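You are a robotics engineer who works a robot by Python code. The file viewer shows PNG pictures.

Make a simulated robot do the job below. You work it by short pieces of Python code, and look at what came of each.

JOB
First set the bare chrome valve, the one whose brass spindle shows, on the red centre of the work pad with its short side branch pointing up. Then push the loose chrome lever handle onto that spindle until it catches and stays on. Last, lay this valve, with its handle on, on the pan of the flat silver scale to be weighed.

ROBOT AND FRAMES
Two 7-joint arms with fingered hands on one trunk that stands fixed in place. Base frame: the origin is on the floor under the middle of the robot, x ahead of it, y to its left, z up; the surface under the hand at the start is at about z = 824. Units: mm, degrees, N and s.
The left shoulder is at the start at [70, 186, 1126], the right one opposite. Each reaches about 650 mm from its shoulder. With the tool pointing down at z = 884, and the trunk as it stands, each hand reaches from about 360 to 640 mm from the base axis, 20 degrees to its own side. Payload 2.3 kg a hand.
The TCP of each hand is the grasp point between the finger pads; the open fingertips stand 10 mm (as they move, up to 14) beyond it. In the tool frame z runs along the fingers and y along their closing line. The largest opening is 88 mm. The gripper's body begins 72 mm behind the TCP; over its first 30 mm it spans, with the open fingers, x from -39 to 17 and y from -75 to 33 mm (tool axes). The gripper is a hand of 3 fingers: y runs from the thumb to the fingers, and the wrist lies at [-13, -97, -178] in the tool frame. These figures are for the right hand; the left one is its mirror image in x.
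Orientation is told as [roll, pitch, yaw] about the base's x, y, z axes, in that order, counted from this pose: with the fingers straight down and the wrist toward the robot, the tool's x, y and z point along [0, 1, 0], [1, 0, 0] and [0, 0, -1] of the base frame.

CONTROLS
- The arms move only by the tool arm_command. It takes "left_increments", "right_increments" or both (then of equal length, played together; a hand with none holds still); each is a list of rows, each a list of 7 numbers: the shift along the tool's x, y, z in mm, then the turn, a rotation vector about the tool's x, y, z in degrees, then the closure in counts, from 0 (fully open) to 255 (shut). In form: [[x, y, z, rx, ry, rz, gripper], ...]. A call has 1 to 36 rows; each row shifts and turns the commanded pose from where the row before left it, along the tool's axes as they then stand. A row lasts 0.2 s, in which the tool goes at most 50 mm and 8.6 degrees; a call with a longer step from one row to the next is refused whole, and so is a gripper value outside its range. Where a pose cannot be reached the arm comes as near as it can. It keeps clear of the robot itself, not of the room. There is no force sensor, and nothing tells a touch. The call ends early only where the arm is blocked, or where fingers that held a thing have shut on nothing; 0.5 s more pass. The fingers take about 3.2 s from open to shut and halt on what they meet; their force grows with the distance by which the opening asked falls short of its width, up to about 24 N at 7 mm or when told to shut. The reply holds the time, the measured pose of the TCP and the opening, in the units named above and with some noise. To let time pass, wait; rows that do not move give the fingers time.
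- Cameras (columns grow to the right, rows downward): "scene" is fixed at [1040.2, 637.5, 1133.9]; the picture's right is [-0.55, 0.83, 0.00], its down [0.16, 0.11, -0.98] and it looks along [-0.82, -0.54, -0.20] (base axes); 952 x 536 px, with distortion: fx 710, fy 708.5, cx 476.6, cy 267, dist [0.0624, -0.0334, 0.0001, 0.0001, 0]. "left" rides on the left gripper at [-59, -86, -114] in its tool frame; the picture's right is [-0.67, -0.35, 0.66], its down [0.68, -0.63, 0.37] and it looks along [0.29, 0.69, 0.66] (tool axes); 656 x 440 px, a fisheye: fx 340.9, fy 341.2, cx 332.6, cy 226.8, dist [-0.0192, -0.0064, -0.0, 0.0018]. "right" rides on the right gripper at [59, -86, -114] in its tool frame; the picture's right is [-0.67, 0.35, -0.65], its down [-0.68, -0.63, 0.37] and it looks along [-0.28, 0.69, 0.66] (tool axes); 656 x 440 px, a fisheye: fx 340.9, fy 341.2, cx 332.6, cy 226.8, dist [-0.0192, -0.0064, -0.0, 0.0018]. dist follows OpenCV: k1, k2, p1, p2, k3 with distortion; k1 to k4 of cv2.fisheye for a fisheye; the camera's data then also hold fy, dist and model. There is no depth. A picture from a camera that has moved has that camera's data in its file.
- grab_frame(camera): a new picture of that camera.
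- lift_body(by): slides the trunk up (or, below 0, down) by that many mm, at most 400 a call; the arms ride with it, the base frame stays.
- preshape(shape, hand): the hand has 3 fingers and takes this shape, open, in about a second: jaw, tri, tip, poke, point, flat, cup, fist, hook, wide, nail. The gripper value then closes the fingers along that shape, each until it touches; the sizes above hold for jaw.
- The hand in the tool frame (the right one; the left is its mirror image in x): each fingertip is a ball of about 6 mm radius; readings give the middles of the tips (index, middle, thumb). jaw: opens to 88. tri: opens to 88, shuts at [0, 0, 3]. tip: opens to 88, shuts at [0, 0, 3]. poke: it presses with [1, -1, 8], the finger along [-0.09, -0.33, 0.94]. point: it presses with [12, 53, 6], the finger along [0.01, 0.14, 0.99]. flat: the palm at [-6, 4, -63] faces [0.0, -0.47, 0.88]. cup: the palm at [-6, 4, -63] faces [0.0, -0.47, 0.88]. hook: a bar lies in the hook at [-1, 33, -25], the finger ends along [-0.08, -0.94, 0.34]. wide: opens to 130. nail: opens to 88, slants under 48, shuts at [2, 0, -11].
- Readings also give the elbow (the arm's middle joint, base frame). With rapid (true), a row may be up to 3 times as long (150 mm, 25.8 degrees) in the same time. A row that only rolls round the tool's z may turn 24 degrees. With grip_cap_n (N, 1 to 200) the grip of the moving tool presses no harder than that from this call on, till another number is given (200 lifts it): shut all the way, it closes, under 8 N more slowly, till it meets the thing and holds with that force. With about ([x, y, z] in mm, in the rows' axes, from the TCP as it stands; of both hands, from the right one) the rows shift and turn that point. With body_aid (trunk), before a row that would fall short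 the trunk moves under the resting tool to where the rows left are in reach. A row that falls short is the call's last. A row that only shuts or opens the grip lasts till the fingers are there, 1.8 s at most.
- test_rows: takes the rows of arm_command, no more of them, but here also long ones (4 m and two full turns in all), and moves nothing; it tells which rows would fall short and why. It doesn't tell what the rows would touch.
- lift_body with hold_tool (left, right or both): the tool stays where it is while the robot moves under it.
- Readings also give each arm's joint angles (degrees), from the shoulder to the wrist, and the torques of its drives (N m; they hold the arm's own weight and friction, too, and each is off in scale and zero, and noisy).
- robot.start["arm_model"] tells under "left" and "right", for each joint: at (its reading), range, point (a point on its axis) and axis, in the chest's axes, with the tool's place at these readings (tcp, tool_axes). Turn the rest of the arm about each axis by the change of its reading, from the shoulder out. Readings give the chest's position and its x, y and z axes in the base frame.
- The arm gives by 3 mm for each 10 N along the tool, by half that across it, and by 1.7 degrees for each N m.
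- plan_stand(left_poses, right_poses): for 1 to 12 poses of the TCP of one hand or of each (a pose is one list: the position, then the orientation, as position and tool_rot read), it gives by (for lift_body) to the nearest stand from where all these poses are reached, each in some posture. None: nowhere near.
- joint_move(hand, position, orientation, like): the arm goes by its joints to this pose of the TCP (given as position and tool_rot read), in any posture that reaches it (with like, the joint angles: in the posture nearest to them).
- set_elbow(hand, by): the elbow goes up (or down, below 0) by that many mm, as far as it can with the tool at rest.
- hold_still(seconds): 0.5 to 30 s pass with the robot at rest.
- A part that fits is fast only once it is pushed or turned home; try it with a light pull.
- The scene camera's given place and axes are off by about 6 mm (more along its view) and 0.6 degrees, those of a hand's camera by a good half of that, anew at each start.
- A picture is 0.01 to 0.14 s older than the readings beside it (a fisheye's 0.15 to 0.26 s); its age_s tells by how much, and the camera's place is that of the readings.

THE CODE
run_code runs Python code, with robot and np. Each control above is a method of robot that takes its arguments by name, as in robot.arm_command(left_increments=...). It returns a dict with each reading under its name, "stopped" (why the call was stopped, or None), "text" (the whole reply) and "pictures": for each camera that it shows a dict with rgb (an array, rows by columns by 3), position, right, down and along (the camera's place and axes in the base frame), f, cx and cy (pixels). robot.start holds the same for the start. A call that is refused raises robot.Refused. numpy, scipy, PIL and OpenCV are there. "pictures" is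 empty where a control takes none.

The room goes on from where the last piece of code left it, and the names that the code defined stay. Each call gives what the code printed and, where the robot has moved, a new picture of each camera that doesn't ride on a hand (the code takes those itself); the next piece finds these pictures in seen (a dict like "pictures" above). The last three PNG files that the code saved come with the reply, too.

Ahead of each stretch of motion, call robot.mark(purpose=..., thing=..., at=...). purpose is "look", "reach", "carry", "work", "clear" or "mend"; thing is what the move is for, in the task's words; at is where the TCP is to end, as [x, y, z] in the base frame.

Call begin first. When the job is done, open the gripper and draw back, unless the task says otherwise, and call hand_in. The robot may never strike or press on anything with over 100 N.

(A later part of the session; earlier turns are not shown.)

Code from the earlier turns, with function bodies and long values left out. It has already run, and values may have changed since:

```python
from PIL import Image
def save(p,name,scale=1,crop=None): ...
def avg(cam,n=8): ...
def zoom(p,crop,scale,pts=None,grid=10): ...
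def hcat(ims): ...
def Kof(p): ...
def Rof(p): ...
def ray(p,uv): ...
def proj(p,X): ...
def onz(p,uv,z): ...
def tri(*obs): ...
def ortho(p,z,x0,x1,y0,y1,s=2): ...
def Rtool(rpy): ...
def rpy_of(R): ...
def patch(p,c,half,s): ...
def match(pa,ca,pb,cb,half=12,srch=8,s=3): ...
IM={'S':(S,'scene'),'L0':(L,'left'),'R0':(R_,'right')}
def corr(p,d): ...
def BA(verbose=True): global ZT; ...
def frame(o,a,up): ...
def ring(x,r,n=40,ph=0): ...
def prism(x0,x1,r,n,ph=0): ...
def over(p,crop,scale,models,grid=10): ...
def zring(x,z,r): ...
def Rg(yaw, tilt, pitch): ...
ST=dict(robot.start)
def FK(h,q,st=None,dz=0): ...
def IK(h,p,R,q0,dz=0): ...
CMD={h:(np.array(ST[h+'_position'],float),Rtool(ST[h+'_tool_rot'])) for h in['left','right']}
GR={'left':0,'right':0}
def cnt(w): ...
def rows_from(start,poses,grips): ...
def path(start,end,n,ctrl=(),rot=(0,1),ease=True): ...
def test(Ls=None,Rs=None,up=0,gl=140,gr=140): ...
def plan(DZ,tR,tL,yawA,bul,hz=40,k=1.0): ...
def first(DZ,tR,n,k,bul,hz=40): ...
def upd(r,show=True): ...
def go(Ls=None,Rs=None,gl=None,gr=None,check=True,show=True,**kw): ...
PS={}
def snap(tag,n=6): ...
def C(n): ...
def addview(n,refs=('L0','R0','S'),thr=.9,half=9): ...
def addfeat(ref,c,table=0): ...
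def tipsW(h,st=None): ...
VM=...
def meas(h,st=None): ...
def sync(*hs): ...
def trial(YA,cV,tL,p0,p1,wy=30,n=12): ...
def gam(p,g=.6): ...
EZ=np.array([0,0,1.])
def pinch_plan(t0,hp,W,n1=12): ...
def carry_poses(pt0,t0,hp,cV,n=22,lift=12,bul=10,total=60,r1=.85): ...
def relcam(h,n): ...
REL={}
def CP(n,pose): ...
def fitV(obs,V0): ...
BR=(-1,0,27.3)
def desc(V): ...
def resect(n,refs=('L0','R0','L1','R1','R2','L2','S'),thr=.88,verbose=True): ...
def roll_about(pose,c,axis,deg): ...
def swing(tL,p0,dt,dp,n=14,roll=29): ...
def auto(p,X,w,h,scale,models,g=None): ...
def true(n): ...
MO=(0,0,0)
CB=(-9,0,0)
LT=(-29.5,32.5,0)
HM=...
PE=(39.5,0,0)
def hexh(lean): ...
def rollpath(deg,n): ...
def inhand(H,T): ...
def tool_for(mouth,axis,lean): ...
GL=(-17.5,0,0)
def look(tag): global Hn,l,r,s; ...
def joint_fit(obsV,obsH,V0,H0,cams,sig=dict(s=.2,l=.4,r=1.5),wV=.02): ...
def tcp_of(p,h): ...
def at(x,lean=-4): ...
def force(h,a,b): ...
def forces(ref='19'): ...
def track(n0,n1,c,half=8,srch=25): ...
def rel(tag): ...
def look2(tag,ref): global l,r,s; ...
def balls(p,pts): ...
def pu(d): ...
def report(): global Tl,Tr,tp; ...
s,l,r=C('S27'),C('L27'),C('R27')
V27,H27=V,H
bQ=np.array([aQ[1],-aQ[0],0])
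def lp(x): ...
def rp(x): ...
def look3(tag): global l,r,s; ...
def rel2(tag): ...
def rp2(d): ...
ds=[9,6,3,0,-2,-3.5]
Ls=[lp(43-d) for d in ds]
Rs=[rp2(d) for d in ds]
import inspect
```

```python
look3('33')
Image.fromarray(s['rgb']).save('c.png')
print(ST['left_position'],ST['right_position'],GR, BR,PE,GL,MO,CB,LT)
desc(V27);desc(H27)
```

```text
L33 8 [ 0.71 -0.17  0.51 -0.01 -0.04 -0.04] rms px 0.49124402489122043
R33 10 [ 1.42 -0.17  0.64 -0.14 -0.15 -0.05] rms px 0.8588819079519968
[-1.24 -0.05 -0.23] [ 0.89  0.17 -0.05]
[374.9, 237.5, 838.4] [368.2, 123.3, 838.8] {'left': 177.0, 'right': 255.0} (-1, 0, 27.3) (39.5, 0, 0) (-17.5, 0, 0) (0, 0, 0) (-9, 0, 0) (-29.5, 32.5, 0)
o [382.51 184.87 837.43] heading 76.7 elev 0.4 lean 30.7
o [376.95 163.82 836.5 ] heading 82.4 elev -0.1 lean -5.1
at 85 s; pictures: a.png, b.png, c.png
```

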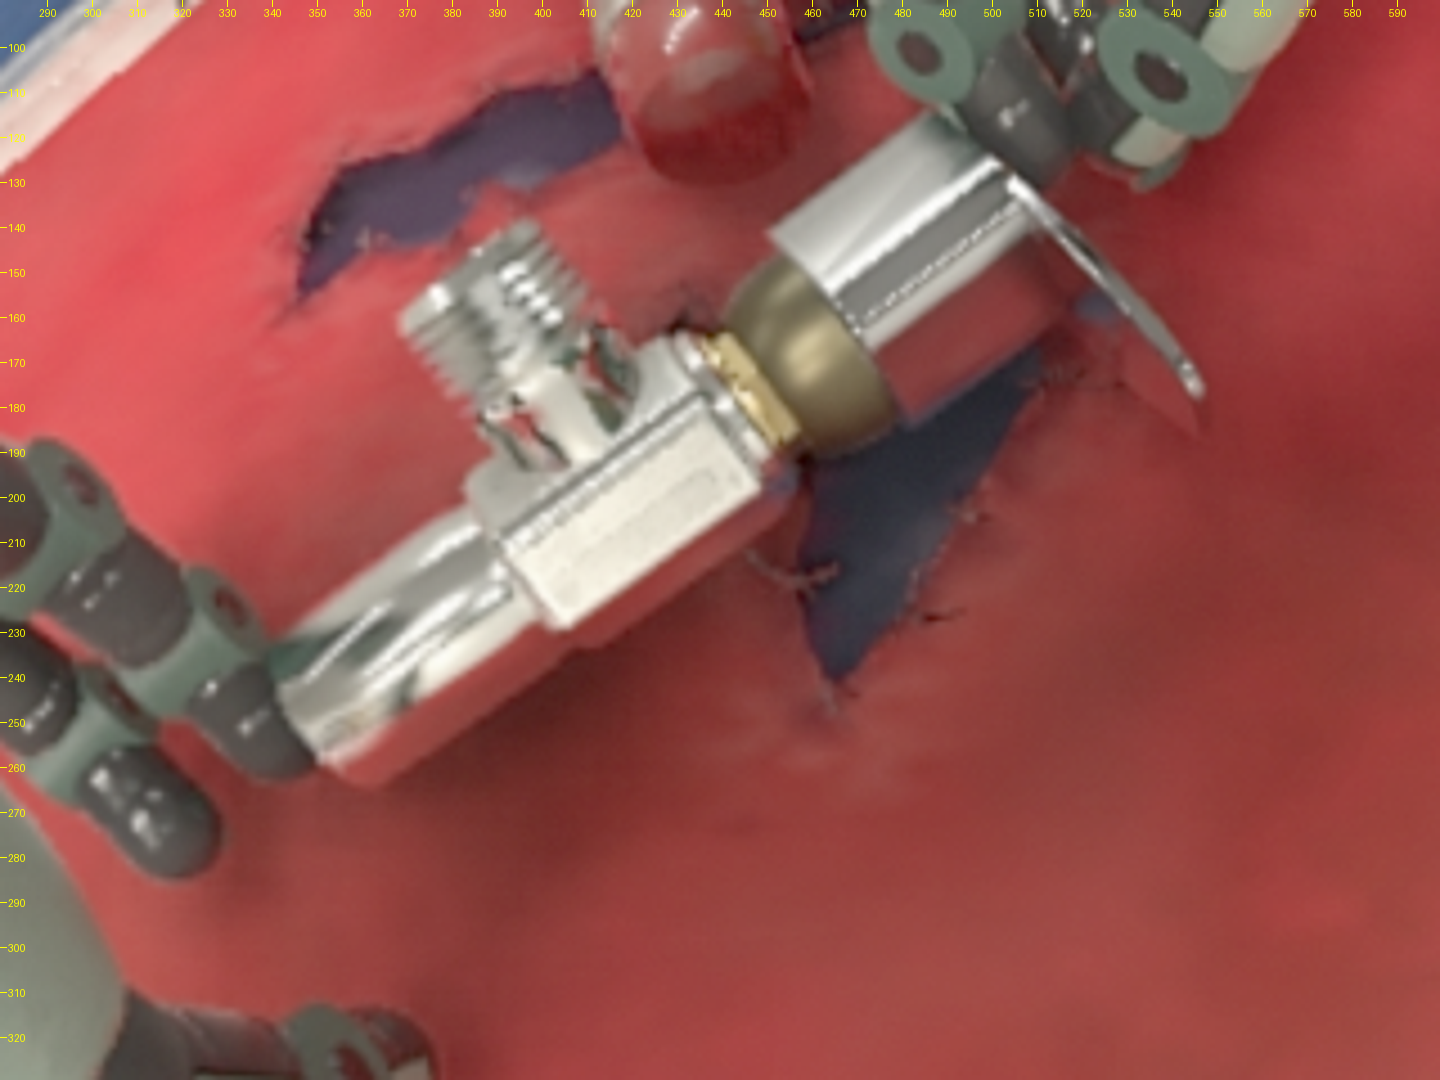

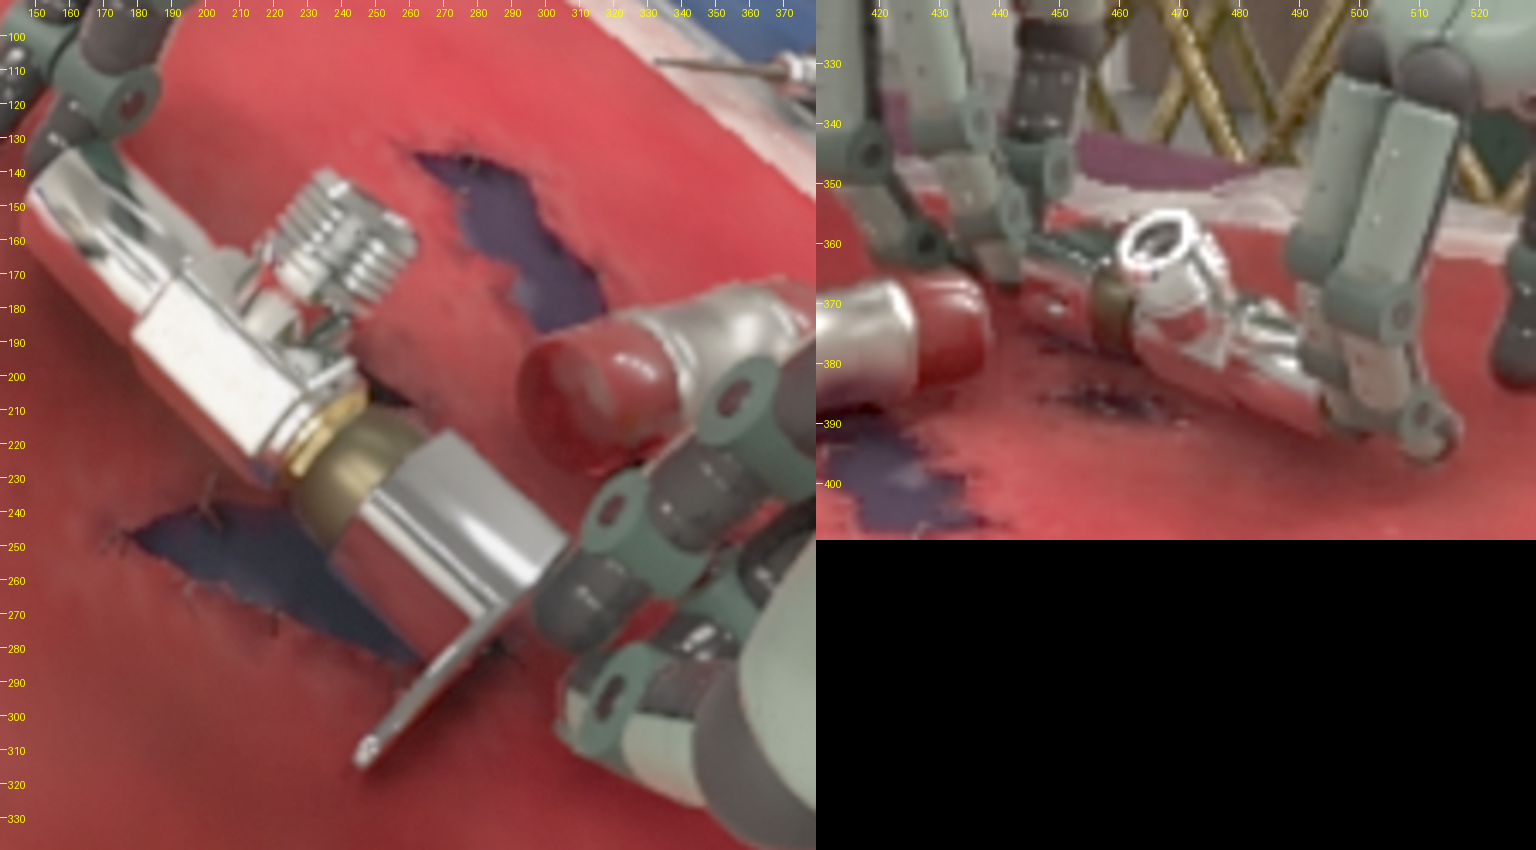

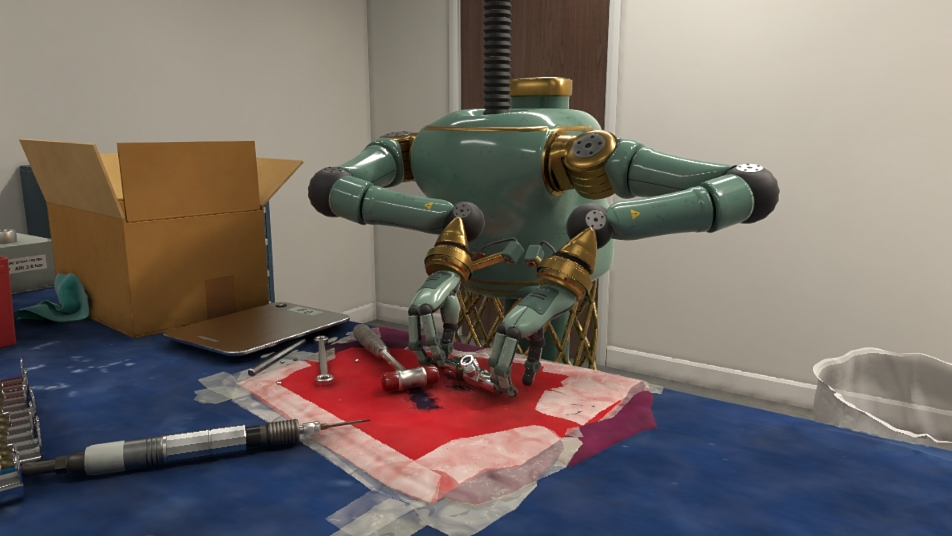

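```python
def Hfrom(V,x=-17,lean=-5):
    o,R=V;a=R[:,0];b=np.array([a[1],-a[0],0]);b/=np.linalg.norm(b)
    return frame(o+a*x,a,np.cos(np.radians(lean))*EZ+np.sin(np.radians(lean))*b)
Hc=Hfrom(V27)
over(gam(l),(320,90,570,290),5.5,[(V27,VM),(Hc,HM)]).save('a.png')
hcat([over(gam(r),(140,110,330,330),4.2,[(V27,VM),(Hc,HM)]),over(gam(s),(430,340,520,405),8,[(V27,VM),(Hc,HM)])]).save('b.png')
for m in VM: print(m.min(0).round(1),m.max(0).round(1))
print()
for m in HM: print(m.min(0).round(1),m.max(0).round(1))
for nm,c in (('l',l),('r',r),('s',s)):
    print(nm,[proj(c,V27[0]+V27[1]@np.array(X,float))[0].round(1).tolist() for X in (BR,PE,GL)],[proj(c,Hc[0]+Hc[1]@np.array(X,float))[0].round(1).tolist() for X in (MO,CB,LT)])
```

```text
[-39.8  -3.2  -3.2] [-39.8   3.2   3.2]
[-35.2  -3.2  -3.2] [-35.2   3.2   3.2]
[40.  -8.3 -8.3] [40.   8.3  8.3]
[13.  -8.3 -8.3] [13.   8.3  8.3]
[-8.5 -8.5 26.5] [ 8.5  8.5 26.5]
[-12.   -9.3 -10.7] [-12.    9.3  10.7]
[ 13.   -9.3 -10.7] [13.   9.3 10.7]
[-12.    0.   10.7] [13.   0.  10.7]
[-12.    9.3   5.4] [13.   9.3  5.4]
[-12.    9.3  -5.3] [13.   9.3 -5.3]
[-12.    0.  -10.7] [ 13.    0.  -10.7]
[-12.   -9.3  -5.4] [13.  -9.3 -5.4]
[-12.   -9.3   5.3] [13.  -9.3  5.3]
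[-21.   -6.5  -7.5] [-21.    6.5   7.5]
[-14.   -6.5  -7.5] [-14.    6.5   7.5]
[-21.    0.    7.5] [-14.    0.    7.5]
[-21.    6.5   3.8] [-14.    6.5   3.8]
[-21.    6.5  -3.7] [-14.    6.5  -3.7]
[-21.    0.   -7.5] [-14.    0.   -7.5]
[-21.   -6.5  -3.8] [-14.   -6.5  -3.8]
[-21.   -6.5   3.7] [-14.   -6.5   3.7]

[ 0.  -7.6 -7.6] [0.  7.6 7.6]
[-9.  -8.7 -8.7] [-9.   8.7  8.7]
[-30.5  -9.1  -9.1] [-30.5   9.1   9.1]
[-9.  -9.1 -9.1] [-9.   9.1  9.1]
[-30.5   9.1   9.1] [-9.   9.1  9.1]
[-30.5   9.1  -9.1] [-9.   9.1 -9.1]
[-30.5  -9.1  -9.1] [-9.  -9.1 -9.1]
[-30.5  -9.1   9.1] [-9.  -9.1  9.1]
[-29.5   9.   -9. ] [-29.5  32.    9. ]
l [[379.0, 147.6], [347.2, 246.5], [445.4, 173.4]] [[444.5, 174.0], [460.1, 162.2], [540.4, 183.0]]
r [[251.8, 147.0], [161.8, 142.0], [241.0, 218.0]] [[240.2, 217.2], [254.7, 230.5], [244.1, 311.1]]
s [[465.1, 359.3], [497.9, 384.6], [464.7, 372.2]] [[465.0, 372.3], [460.0, 370.4], [468.5, 362.6]]
at 85 s; pictures: a.png, b.png
```

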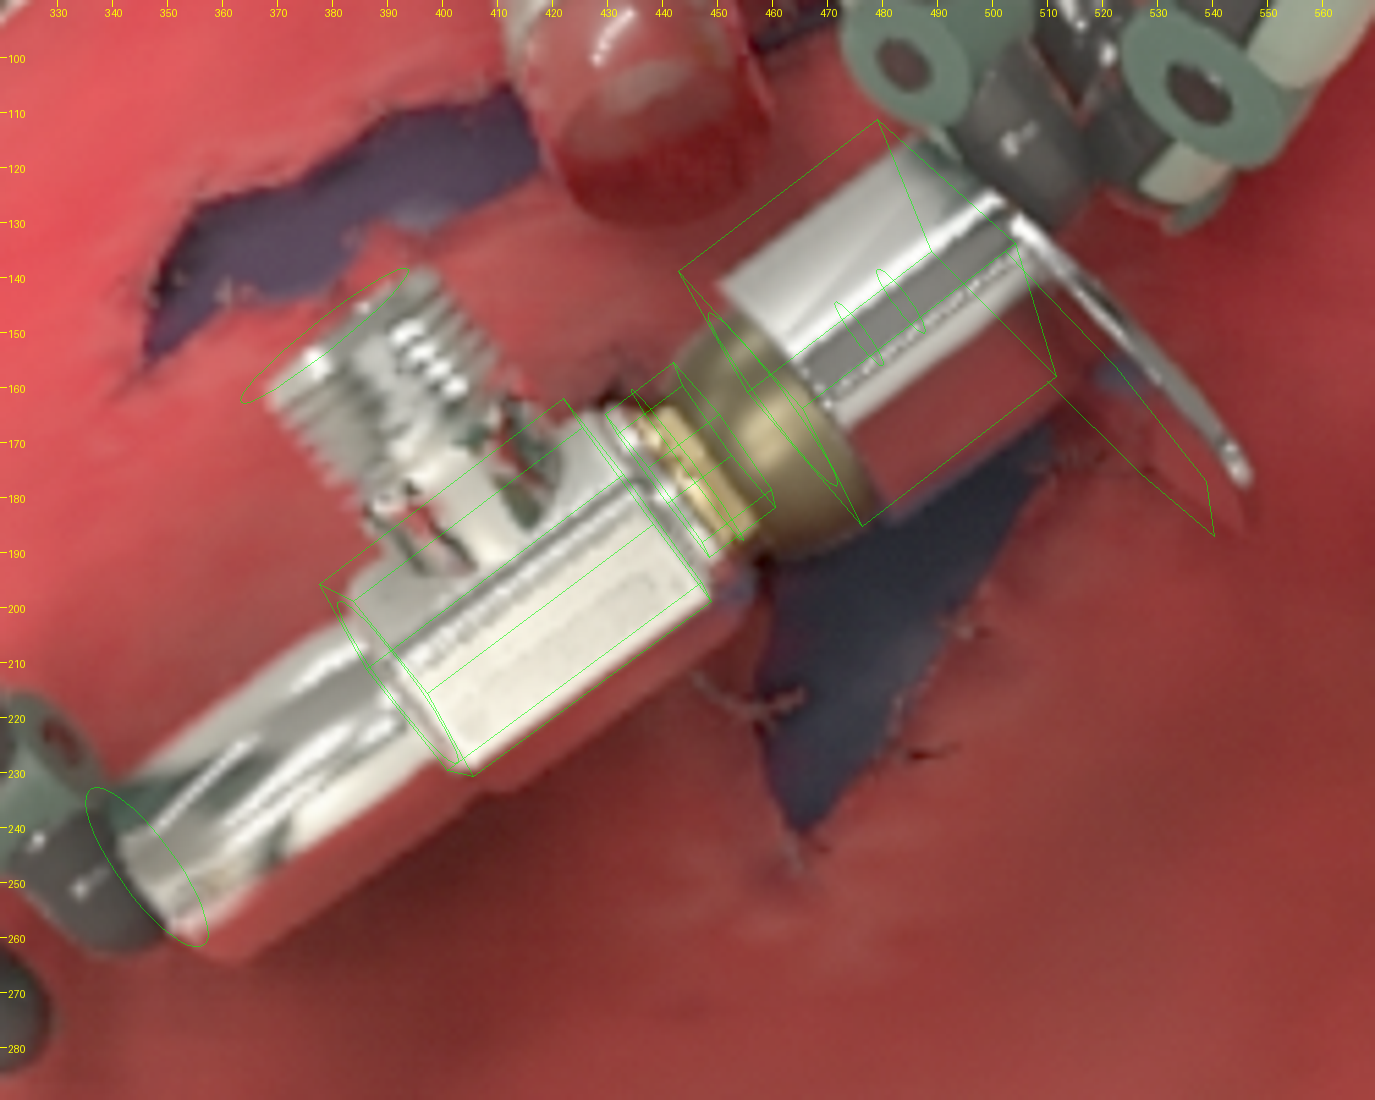

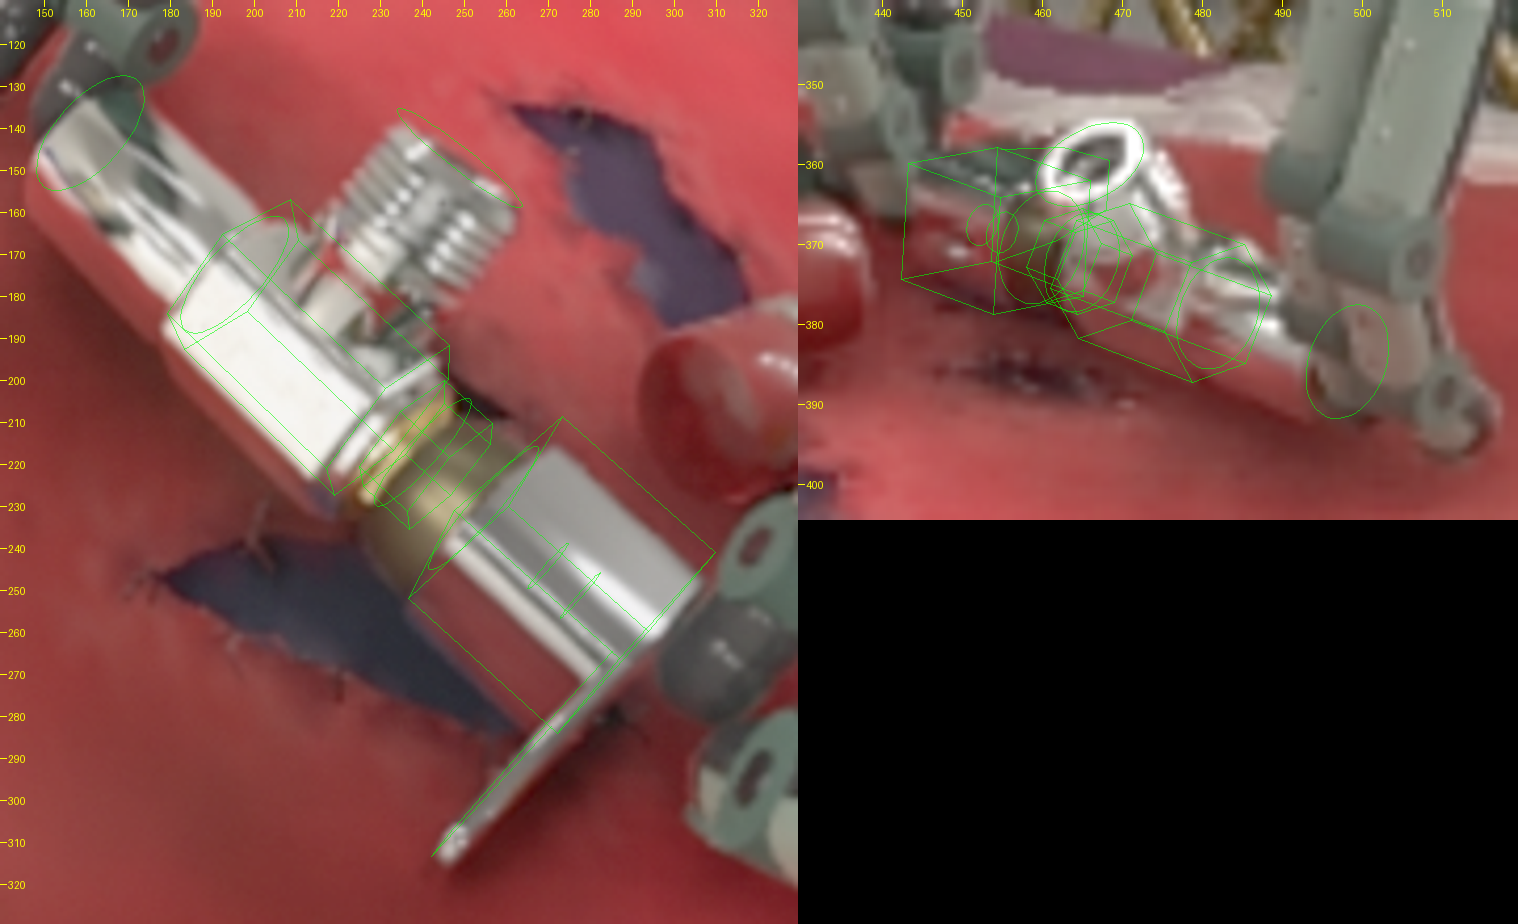

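```python
obsV=[('l',BR,(381.5,149.3),1),('r',BR,(249,149),1),('s',BR,(466.3,359.5),.5),('l',PE,(348,247.5),1.5),('r',PE,(160,142.5),1.5),('l',GL,(447,174.5),1),('r',GL,(239.5,219.5),1)]
obsH=[('l',MO,(447,174.5),1),('r',MO,(239,219),1),('l',CB,(463,165),1),('r',CB,(252,232.5),1),('l',LT,(546,180),1.5),('r',LT,(246,311),1.5),('l',(-30.5,0,0),(501,137),1.5),('r',(-30.5,0,0),(288,267),2)]
V33,H33,Q=joint_fit(obsV,obsH,V27,Hc,dict(s=s,l=l,r=r),sig=dict(s=.1,l=.2,r=.2))
desc(V33);desc(H33)
over(gam(Q['l']),(320,90,570,290),5.5,[(V33,VM),(H33,HM)]).save('a.png')
hcat([over(gam(Q['r']),(140,110,330,330),4.2,[(V33,VM),(H33,HM)]),over(gam(Q['s']),(430,340,520,405),8,[(V33,VM),(H33,HM)])]).save('b.png')
print(V33[1].T@(H33[0]-V33[0]))
for h in('left','right'):print(h,((tipsW(h)-V33[0])).round(1),ST[h+'_fingertips'])
```

```text
res [-0.1  0.3  0.4 -0.1 -0.3 -0.6  0.2  0.3  0.3  0.3 -0.3  0.7  0.3  0.2  0.2  0.5 -0.8 -0.4  0.4 -1.3  0.5  0.4 -1.  -0.5 -0.5  0.6 -0.4  0.5 -0.1
  0.1] cam [-0.01 -0.01  0.   -0.06  0.04  0.05  0.01  0.06 -0.01]
o [382.22 185.   836.36] heading 77.4 elev 1.4 lean 27.2
o [375.74 168.54 838.92] heading 77.1 elev 4.4 lean 4.2
[-17.41   3.8    1.41]
left [[ 11.9  42.8  -0.1]
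 [ 12.5  59.   -1.6]
 [-26.8  55.1  -0.9]] [[-7.1, 20.2, 3.4], [9.2, 18.8, 3.4], [0.4, -19.7, 2.3]]
right [[-10.9 -53.8   2.9]
 [ -9.8 -70.9  -2.1]
 [-21.1 -63.2   1.6]] [[7.9, 2.5, 1.8], [-9.8, 4.5, 2.7], [-2.1, -7.0, -0.4]]
at 85 s; pictures: a.png, b.png
```

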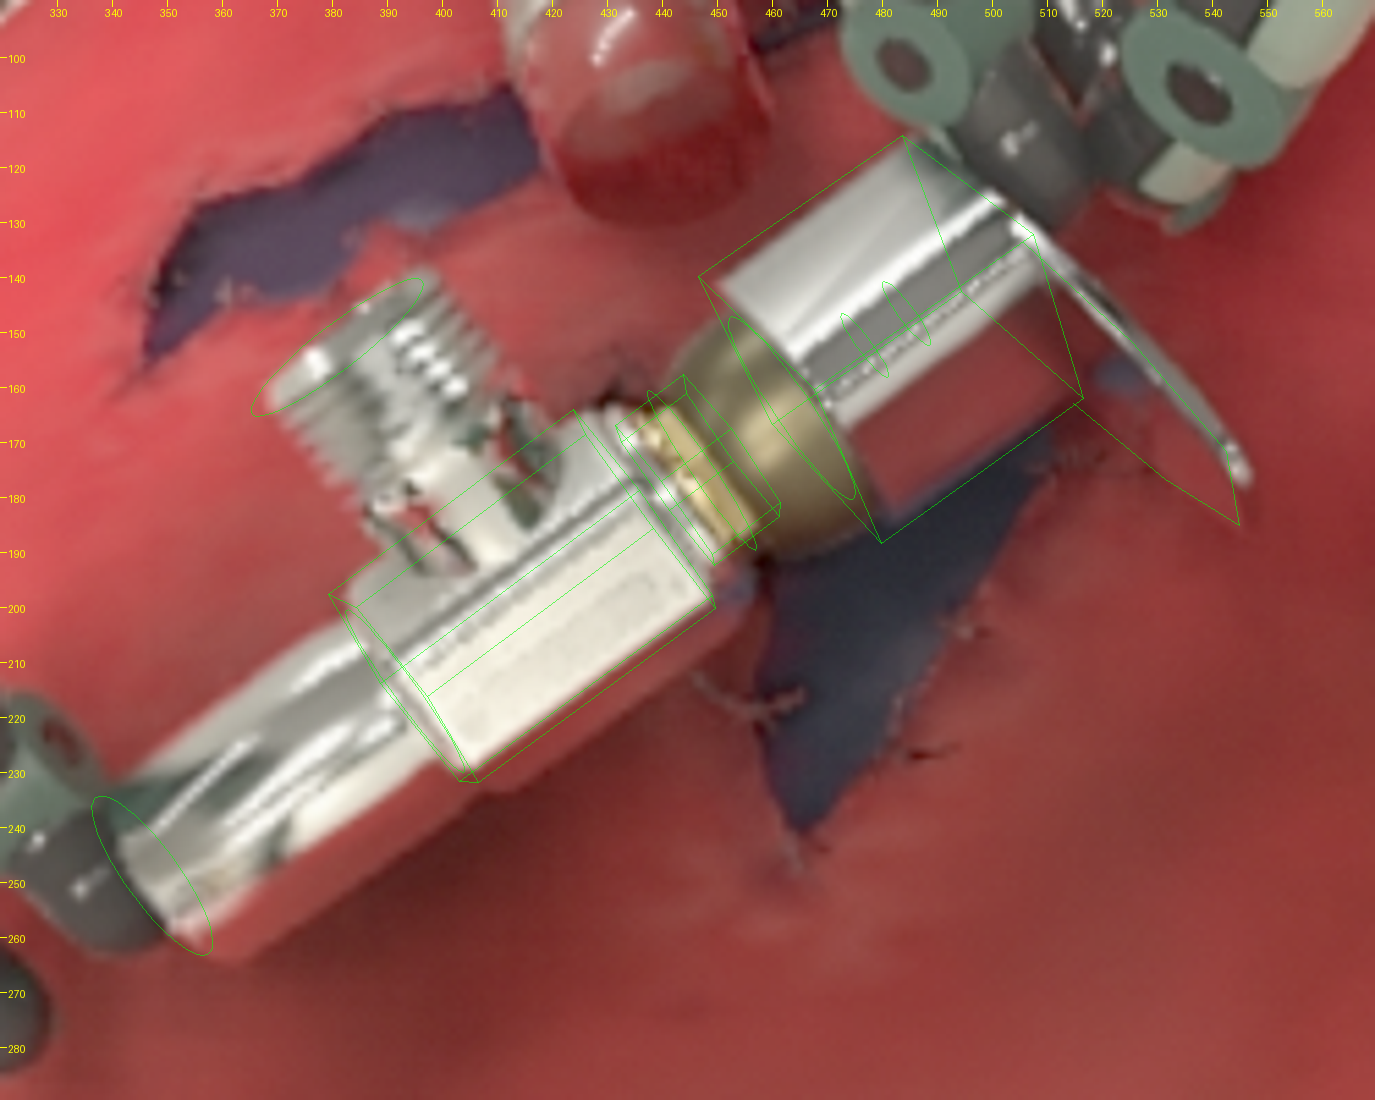

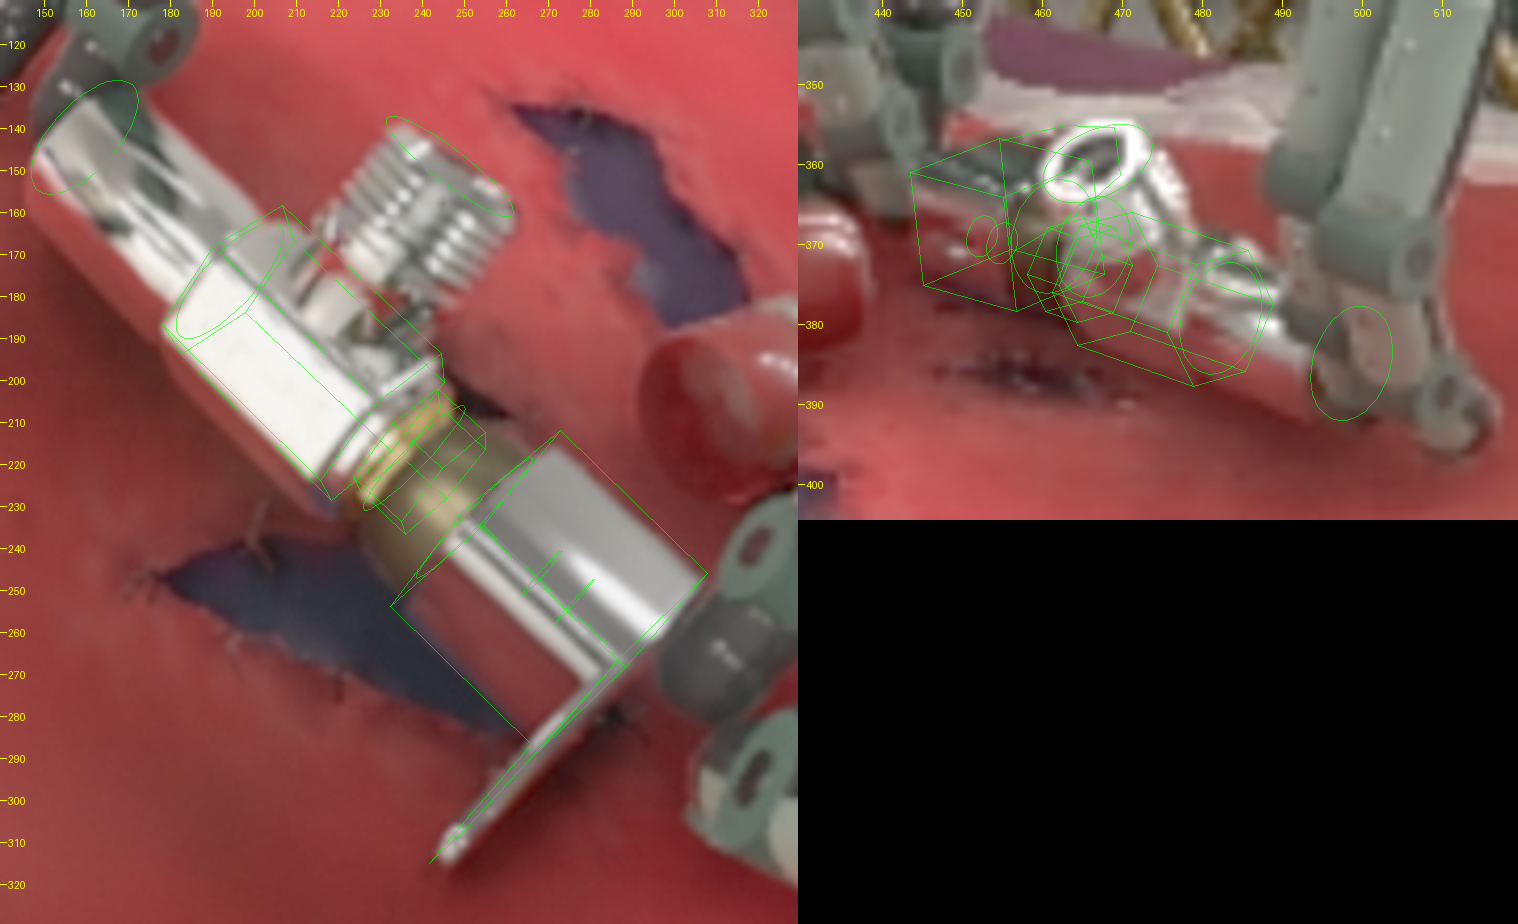

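```python
Qc=dict(s=s,l=l,r=r)
for n,X,uv,sg in obsV[3:]+obsH:
    if tuple(X)!=LT: print(n,X,onz(Qc[n],uv,836.5).round(1))
print(tri((l,(381.5,149.3)),(r,(249,149)),(s,(466.3,359.5))))
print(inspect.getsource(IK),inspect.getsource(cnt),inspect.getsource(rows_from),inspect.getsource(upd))
for h in('left','right'):print([j['range'] for j in robot.start['arm_model'][h]['joints']] if 'joints' in robot.start['arm_model'][h] else robot.start['arm_model'][h])
```

```text
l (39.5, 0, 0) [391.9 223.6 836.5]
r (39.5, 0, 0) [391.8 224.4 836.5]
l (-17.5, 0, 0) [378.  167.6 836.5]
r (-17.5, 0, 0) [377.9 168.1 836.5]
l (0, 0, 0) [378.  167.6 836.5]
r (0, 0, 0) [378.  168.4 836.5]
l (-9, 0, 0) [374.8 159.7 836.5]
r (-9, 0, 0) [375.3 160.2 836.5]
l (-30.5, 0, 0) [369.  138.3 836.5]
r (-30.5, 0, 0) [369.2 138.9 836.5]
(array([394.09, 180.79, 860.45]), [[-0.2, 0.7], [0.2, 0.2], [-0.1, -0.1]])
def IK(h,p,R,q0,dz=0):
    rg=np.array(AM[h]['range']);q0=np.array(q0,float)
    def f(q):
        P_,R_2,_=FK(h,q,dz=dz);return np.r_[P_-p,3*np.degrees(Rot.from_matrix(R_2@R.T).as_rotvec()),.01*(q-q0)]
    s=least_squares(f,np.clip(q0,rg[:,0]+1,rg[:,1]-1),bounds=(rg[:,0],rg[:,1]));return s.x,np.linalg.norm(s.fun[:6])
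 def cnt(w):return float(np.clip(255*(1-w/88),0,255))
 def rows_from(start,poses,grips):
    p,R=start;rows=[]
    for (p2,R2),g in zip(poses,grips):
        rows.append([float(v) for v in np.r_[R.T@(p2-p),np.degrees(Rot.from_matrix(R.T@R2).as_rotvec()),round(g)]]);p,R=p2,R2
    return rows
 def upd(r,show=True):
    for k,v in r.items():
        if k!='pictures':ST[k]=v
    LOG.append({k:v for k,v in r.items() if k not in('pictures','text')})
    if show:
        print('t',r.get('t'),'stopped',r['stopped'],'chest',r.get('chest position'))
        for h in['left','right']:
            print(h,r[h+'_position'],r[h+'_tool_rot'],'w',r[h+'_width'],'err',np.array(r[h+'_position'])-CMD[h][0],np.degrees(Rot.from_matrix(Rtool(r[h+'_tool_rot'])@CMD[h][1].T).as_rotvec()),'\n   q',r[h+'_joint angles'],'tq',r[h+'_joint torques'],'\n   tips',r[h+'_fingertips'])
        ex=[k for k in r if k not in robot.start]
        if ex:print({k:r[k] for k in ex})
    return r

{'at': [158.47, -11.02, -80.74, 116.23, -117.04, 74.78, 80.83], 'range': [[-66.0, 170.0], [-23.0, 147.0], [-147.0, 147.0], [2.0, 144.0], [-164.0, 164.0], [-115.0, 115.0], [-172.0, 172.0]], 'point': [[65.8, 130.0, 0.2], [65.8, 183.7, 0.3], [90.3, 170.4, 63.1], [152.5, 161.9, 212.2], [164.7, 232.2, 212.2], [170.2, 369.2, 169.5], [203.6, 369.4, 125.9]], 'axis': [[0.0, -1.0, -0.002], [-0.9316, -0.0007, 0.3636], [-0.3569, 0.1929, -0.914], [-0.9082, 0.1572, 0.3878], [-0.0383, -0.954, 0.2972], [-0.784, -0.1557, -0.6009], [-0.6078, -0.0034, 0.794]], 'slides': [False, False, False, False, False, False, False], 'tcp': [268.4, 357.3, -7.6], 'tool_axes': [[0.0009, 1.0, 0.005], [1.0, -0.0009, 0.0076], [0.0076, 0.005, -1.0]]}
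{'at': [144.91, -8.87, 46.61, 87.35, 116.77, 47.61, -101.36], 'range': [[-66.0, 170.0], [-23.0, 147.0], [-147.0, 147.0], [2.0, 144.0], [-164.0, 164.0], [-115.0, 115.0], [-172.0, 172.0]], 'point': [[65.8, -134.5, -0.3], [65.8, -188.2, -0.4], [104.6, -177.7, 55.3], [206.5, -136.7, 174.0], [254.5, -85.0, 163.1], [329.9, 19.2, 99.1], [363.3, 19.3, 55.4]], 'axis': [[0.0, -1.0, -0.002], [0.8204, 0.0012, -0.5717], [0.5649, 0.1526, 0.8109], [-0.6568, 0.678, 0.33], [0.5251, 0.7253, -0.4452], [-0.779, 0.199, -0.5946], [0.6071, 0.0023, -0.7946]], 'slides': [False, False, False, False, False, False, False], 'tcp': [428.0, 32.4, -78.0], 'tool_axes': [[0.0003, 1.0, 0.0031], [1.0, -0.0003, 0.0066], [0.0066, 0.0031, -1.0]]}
at 85 s; pictures: none, as the robot has not moved
```

```python
print(tri((l,(437,108)),(r,(312,208))), onz(r,(312,208),839.5),onz(l,(437,110),839.5))
hcat([ortho(gam(r),839,350,460,90,200,7),ortho(gam(l),839,350,460,90,200,7)]).save('a.png')
print(list(IM),list(PS))
zoom(gam(s),(150,280,370,370),7).save('b.png')
hcat([Image.fromarray(l['rgb']),Image.fromarray(r['rgb'])]).save('c.png')
```

```text
(array([409.06, 140.89, 839.68]), [[0.9, 1.0], [0.8, -1.1]]) [408.17 141.   839.5 ] [409.28 141.56 839.5 ]
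['S', 'L0', 'R0', 'L1', 'R1', 'L2', 'R2'] ['L1', 'R1', 'S1', 'L2', 'R2', 'S2', 'L3', 'R3', 'S3', 'L4', 'R4', 'S4', 'L5', 'R5', 'S5', 'L6', 'R6', 'S6', 'L7', 'R7', 'S7', 'L8', 'R8', 'S8', 'L9', 'R9', 'S9', 'L10', 'R10', 'S10', 'L11', 'R11', 'S11', 'L12', 'R12', 'S12', 'L13', 'R13', 'S13', 'L14', 'R14', 'S14', 'L15', 'R15', 'S15', 'L16', 'R16', 'S16', 'L17', 'R17', 'S17', 'L18', 'R18', 'S18', 'L19', 'R19', 'S19', 'L20', 'R20', 'S20', 'L21', 'R21', 'S21', 'L22', 'R22', 'S22', 'L23', 'R23', 'S23', 'L24', 'R24', 'S24', 'L25', 'R25', 'S25', 'L26', 'R26', 'S26', 'L27', 'R27', 'S27', 'L28', 'R28', 'S28', 'L29', 'R29', 'S29', 'L30', 'R30', 'S30', 'L31', 'R31', 'S31', 'L32', 'R32', 'S32', 'L33', 'R33', 'S33']
at 85 s; pictures: a.png, b.png, c.png
```

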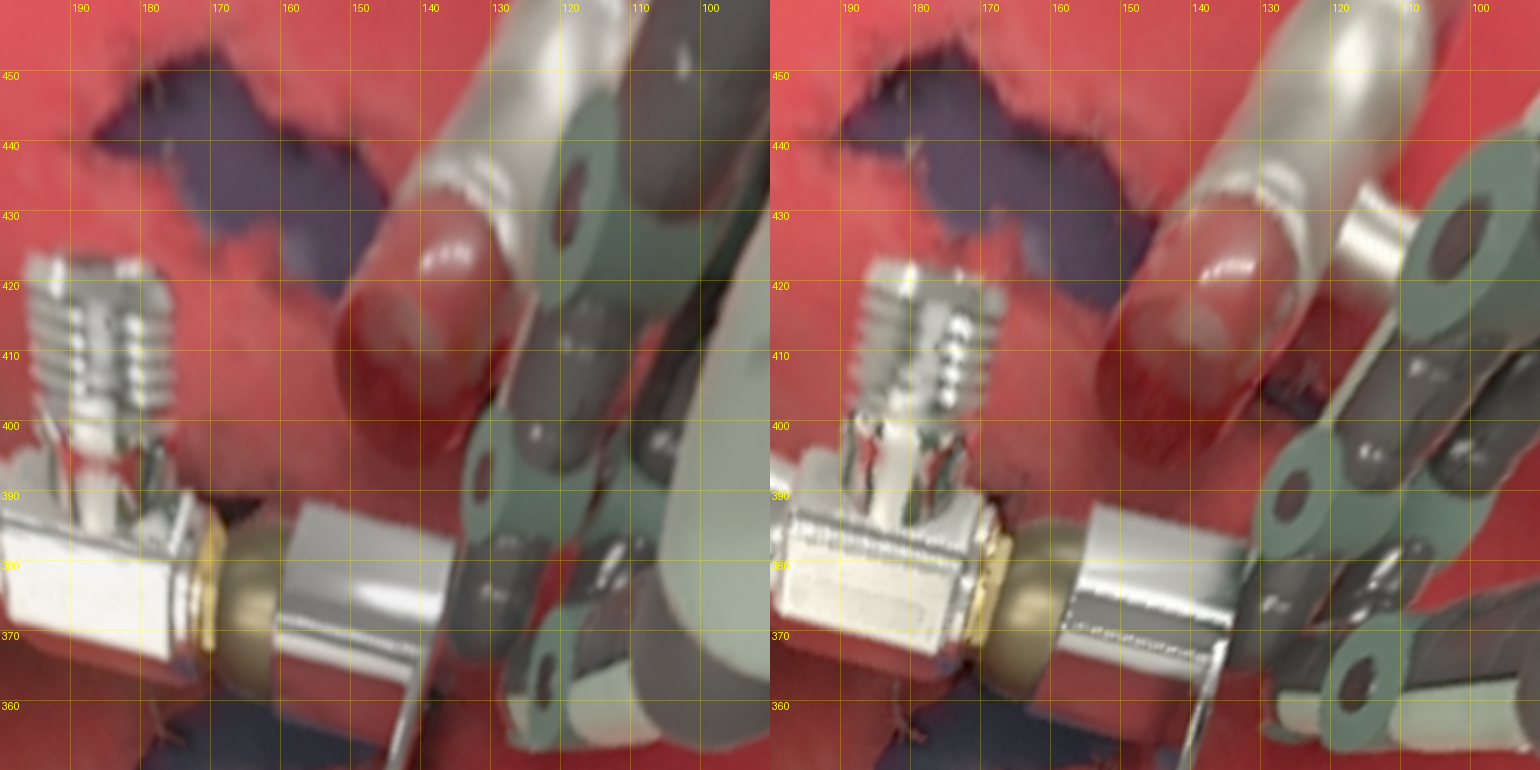

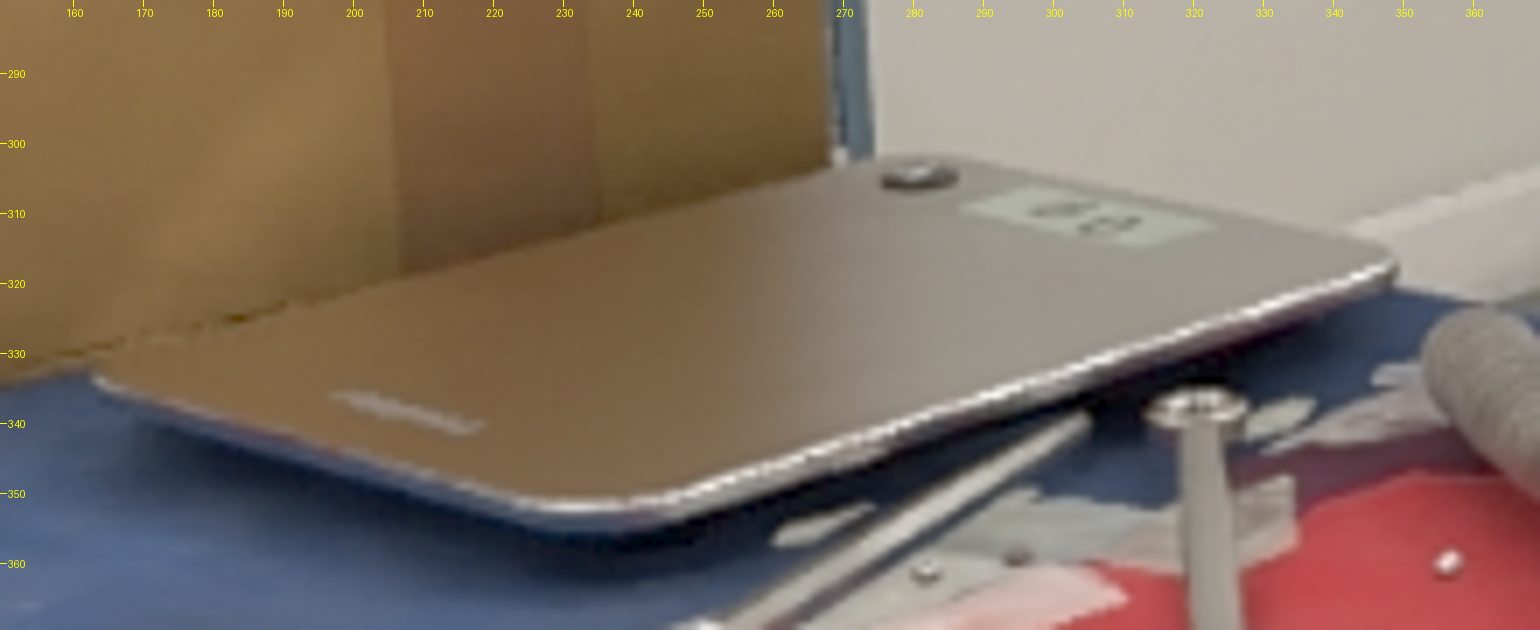

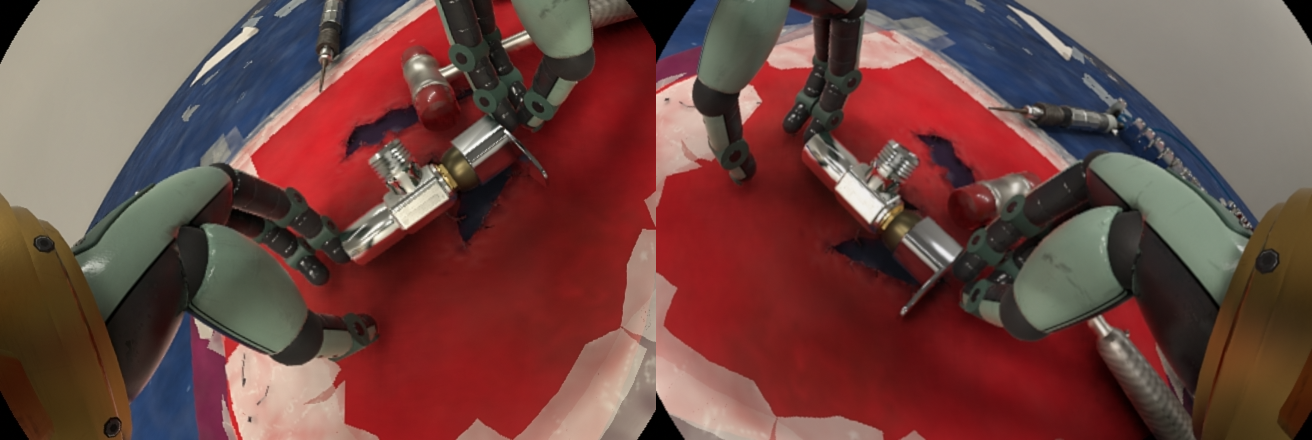

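```python
pl,Rl=true('L33')
for nm,obs in (('idx DIP',((l,(331,223)),(r,(180,118)))),):
    X,e=tri(*obs);print(nm,X,e,Rl.T@(X-pl))
pr,Rr=true('R33')
for nm,obs in (('R idx DIP',((l,(484,101)),(r,(319,241)))),('R idx PIP',((l,(462,56)),(r,(355,206))))):
    X,e=tri(*obs);print(nm,X,e,Rr.T@(X-pr))
hd=75.3
aQ=np.array([np.cos(np.radians(hd)),np.sin(np.radians(hd)),0]);bQ=np.array([aQ[1],-aQ[0],0]);oQ=np.array([381.8,185,836.6])
for tl,pl_,tr,pr_ in [(11,-20,-8,-4),(12,-8,-12,-4),(16,-8,-14,-4),(20,-6,-14,-6),(20,-6,-18,-6),(24,-4,-16,-6),(24,-6,-20,-6)]:
    RL=Rg(hd-90,tl,pl_);RR=Rg(hd-90+3,tr,pr_)
    PL=oQ+26*aQ-RL[:,2]*3;PR=oQ-34*aQ-RR[:,2]*3
    print((tl,pl_,tr,pr_),test(path(CMD['left'],(PL,RL),5),path(CMD['right'],(PR,RR),5),gl=177,gr=177)[:400],'\n')
```

```text
idx DIP [396.03 219.48 852.22] [[-0.9, -1.1], [-0.9, 1.0]] [-15.98  24.96 -12.48]
R idx DIP [375.66 134.49 853.38] [[-0.3, -0.4], [-0.3, 0.4]] [ 14.82   6.27 -10.91]
R idx PIP [379.12 131.98 875.98] [[-0.3, -0.4], [-0.4, 0.4]] [ 18.07  12.08 -32.93]
(11, -20, -8, -4) every row is in reach 

(12, -8, -12, -4) every row is in reach 

(16, -8, -14, -4) every row is in reach 

(20, -6, -14, -6) every row is in reach 

(20, -6, -18, -6) every row is in reach 

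(24, -4, -16, -6) every row is in reach 

(24, -6, -20, -6) every row is in reach
at 85 s; pictures: scene
```

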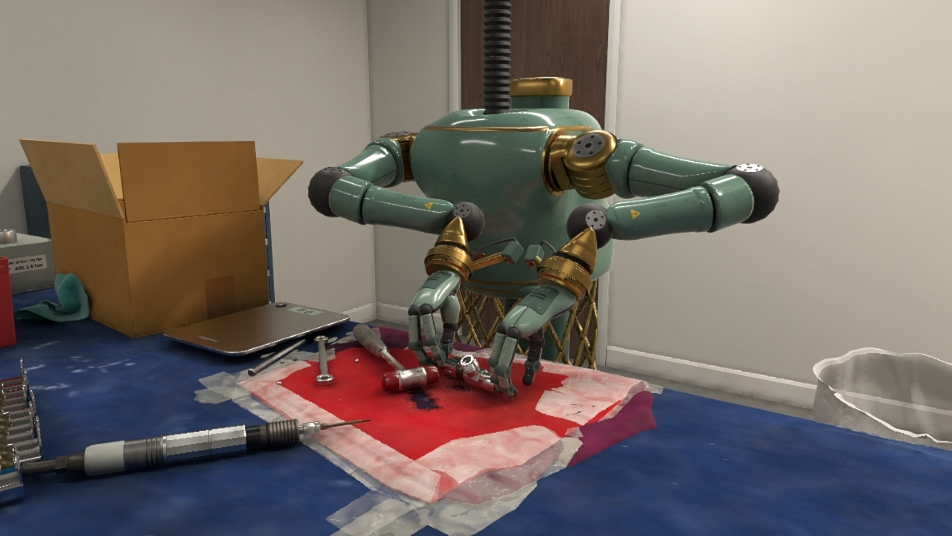

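```python
def campos(h,P):return P[0]+P[1]@REL[h][0]
print('now',campos('left',CMD['left']),campos('right',CMD['right']))
def camgap(Ls,Rs):return [round(float(np.linalg.norm(campos('left',a)-campos('right',b)))) for a,b in zip(Ls,Rs)]
print([(k,round(float(np.linalg.norm(PS['L'+str(k)][0]['position']-np.array(PS['R'+str(k)][0]['position']))))) for k in range(10,34)])
for tl,pl_,tr,pr_ in [(0,0,0,0),(11,-20,-8,-4),(12,-8,-12,-4),(16,-8,-14,-4),(20,-6,-14,-6),(20,-6,-18,-6),(24,-4,-16,-6),(24,-6,-20,-6),(24,-10,-18,0),(28,-8,-16,-2)]:
    RL=Rg(hd-90,tl,pl_);RR=Rg(hd-90+3,tr,pr_)
    PL=oQ+26*aQ-RL[:,2]*3;PR=oQ-34*aQ-RR[:,2]*3
    Ls,Rs=path(CMD['left'],(PL,RL),5),path(CMD['right'],(PR,RR),5)
    print((tl,pl_,tr,pr_),camgap(Ls,Rs),campos('left',Ls[-1])-campos('right',Rs[-1]),test(Ls,Rs,gl=177,gr=177)[:300],'\n')
zoom(gam(s),(420,200,620,330),6,pts=[proj(s,campos(h,CMD[h]))[0] for h in('left','right')]).save('a.png')
```

```text
now [279.4  199.44 953.5 ] [273.45 161.5  953.9 ]
[(10, 92), (11, 95), (12, 164), (13, 152), (14, 152), (15, 42), (16, 30), (17, 42), (18, 41), (19, 47), (20, 48), (21, 49), (22, 50), (23, 103), (24, 89), (25, 84), (26, 81), (27, 73), (28, 32), (29, 25), (30, 24), (31, 25), (32, 37), (33, 37)]
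(0, 0, 0, 0) [24, 4, 20, 40, 54] [-10.82 -53.01   0.  ] right hand would fall short: row 5 (row 5: joint 2 at its end (1 is at the shoulder); short by 5.0 mm and 3.0 degrees; no clear posture reaches the last pose from here; it does with the tool turned by [13.0, 8.0, 0.0] degrees about the base axes; with body_aid the robot looks for a place from which  

(11, -20, -8, -4) [31, 25, 26, 35, 42] [-29.9   -5.97 -28.64] every row is in reach 

(12, -8, -12, -4) [32, 23, 14, 9, 10] [-6.93 -0.67 -6.89] every row is in reach 

(16, -8, -14, -4) [34, 28, 22, 17, 14] [-3.97 12.36 -5.96] every row is in reach 

(20, -6, -14, -6) [35, 31, 27, 23, 20] [ 6.24 19.26  2.35] every row is in reach 

(20, -6, -18, -6) [37, 35, 32, 30, 29] [ 8.24 28.02  0.63] every row is in reach 

(24, -4, -16, -6) [37, 36, 35, 35, 35] [13.63 31.37  5.57] every row is in reach 

(24, -6, -20, -6) [39, 40, 41, 42, 43] [11.46 41.28  0.78] every row is in reach 

(24, -10, -18, 0) [38, 39, 41, 43, 46] [-10.27  41.59 -15.5 ] every row is in reach 

(28, -8, -16, -2) [39, 40, 42, 43, 45] [-0.62 44.1  -7.81] every row is in reach
at 85 s; pictures: scene, a.png
```

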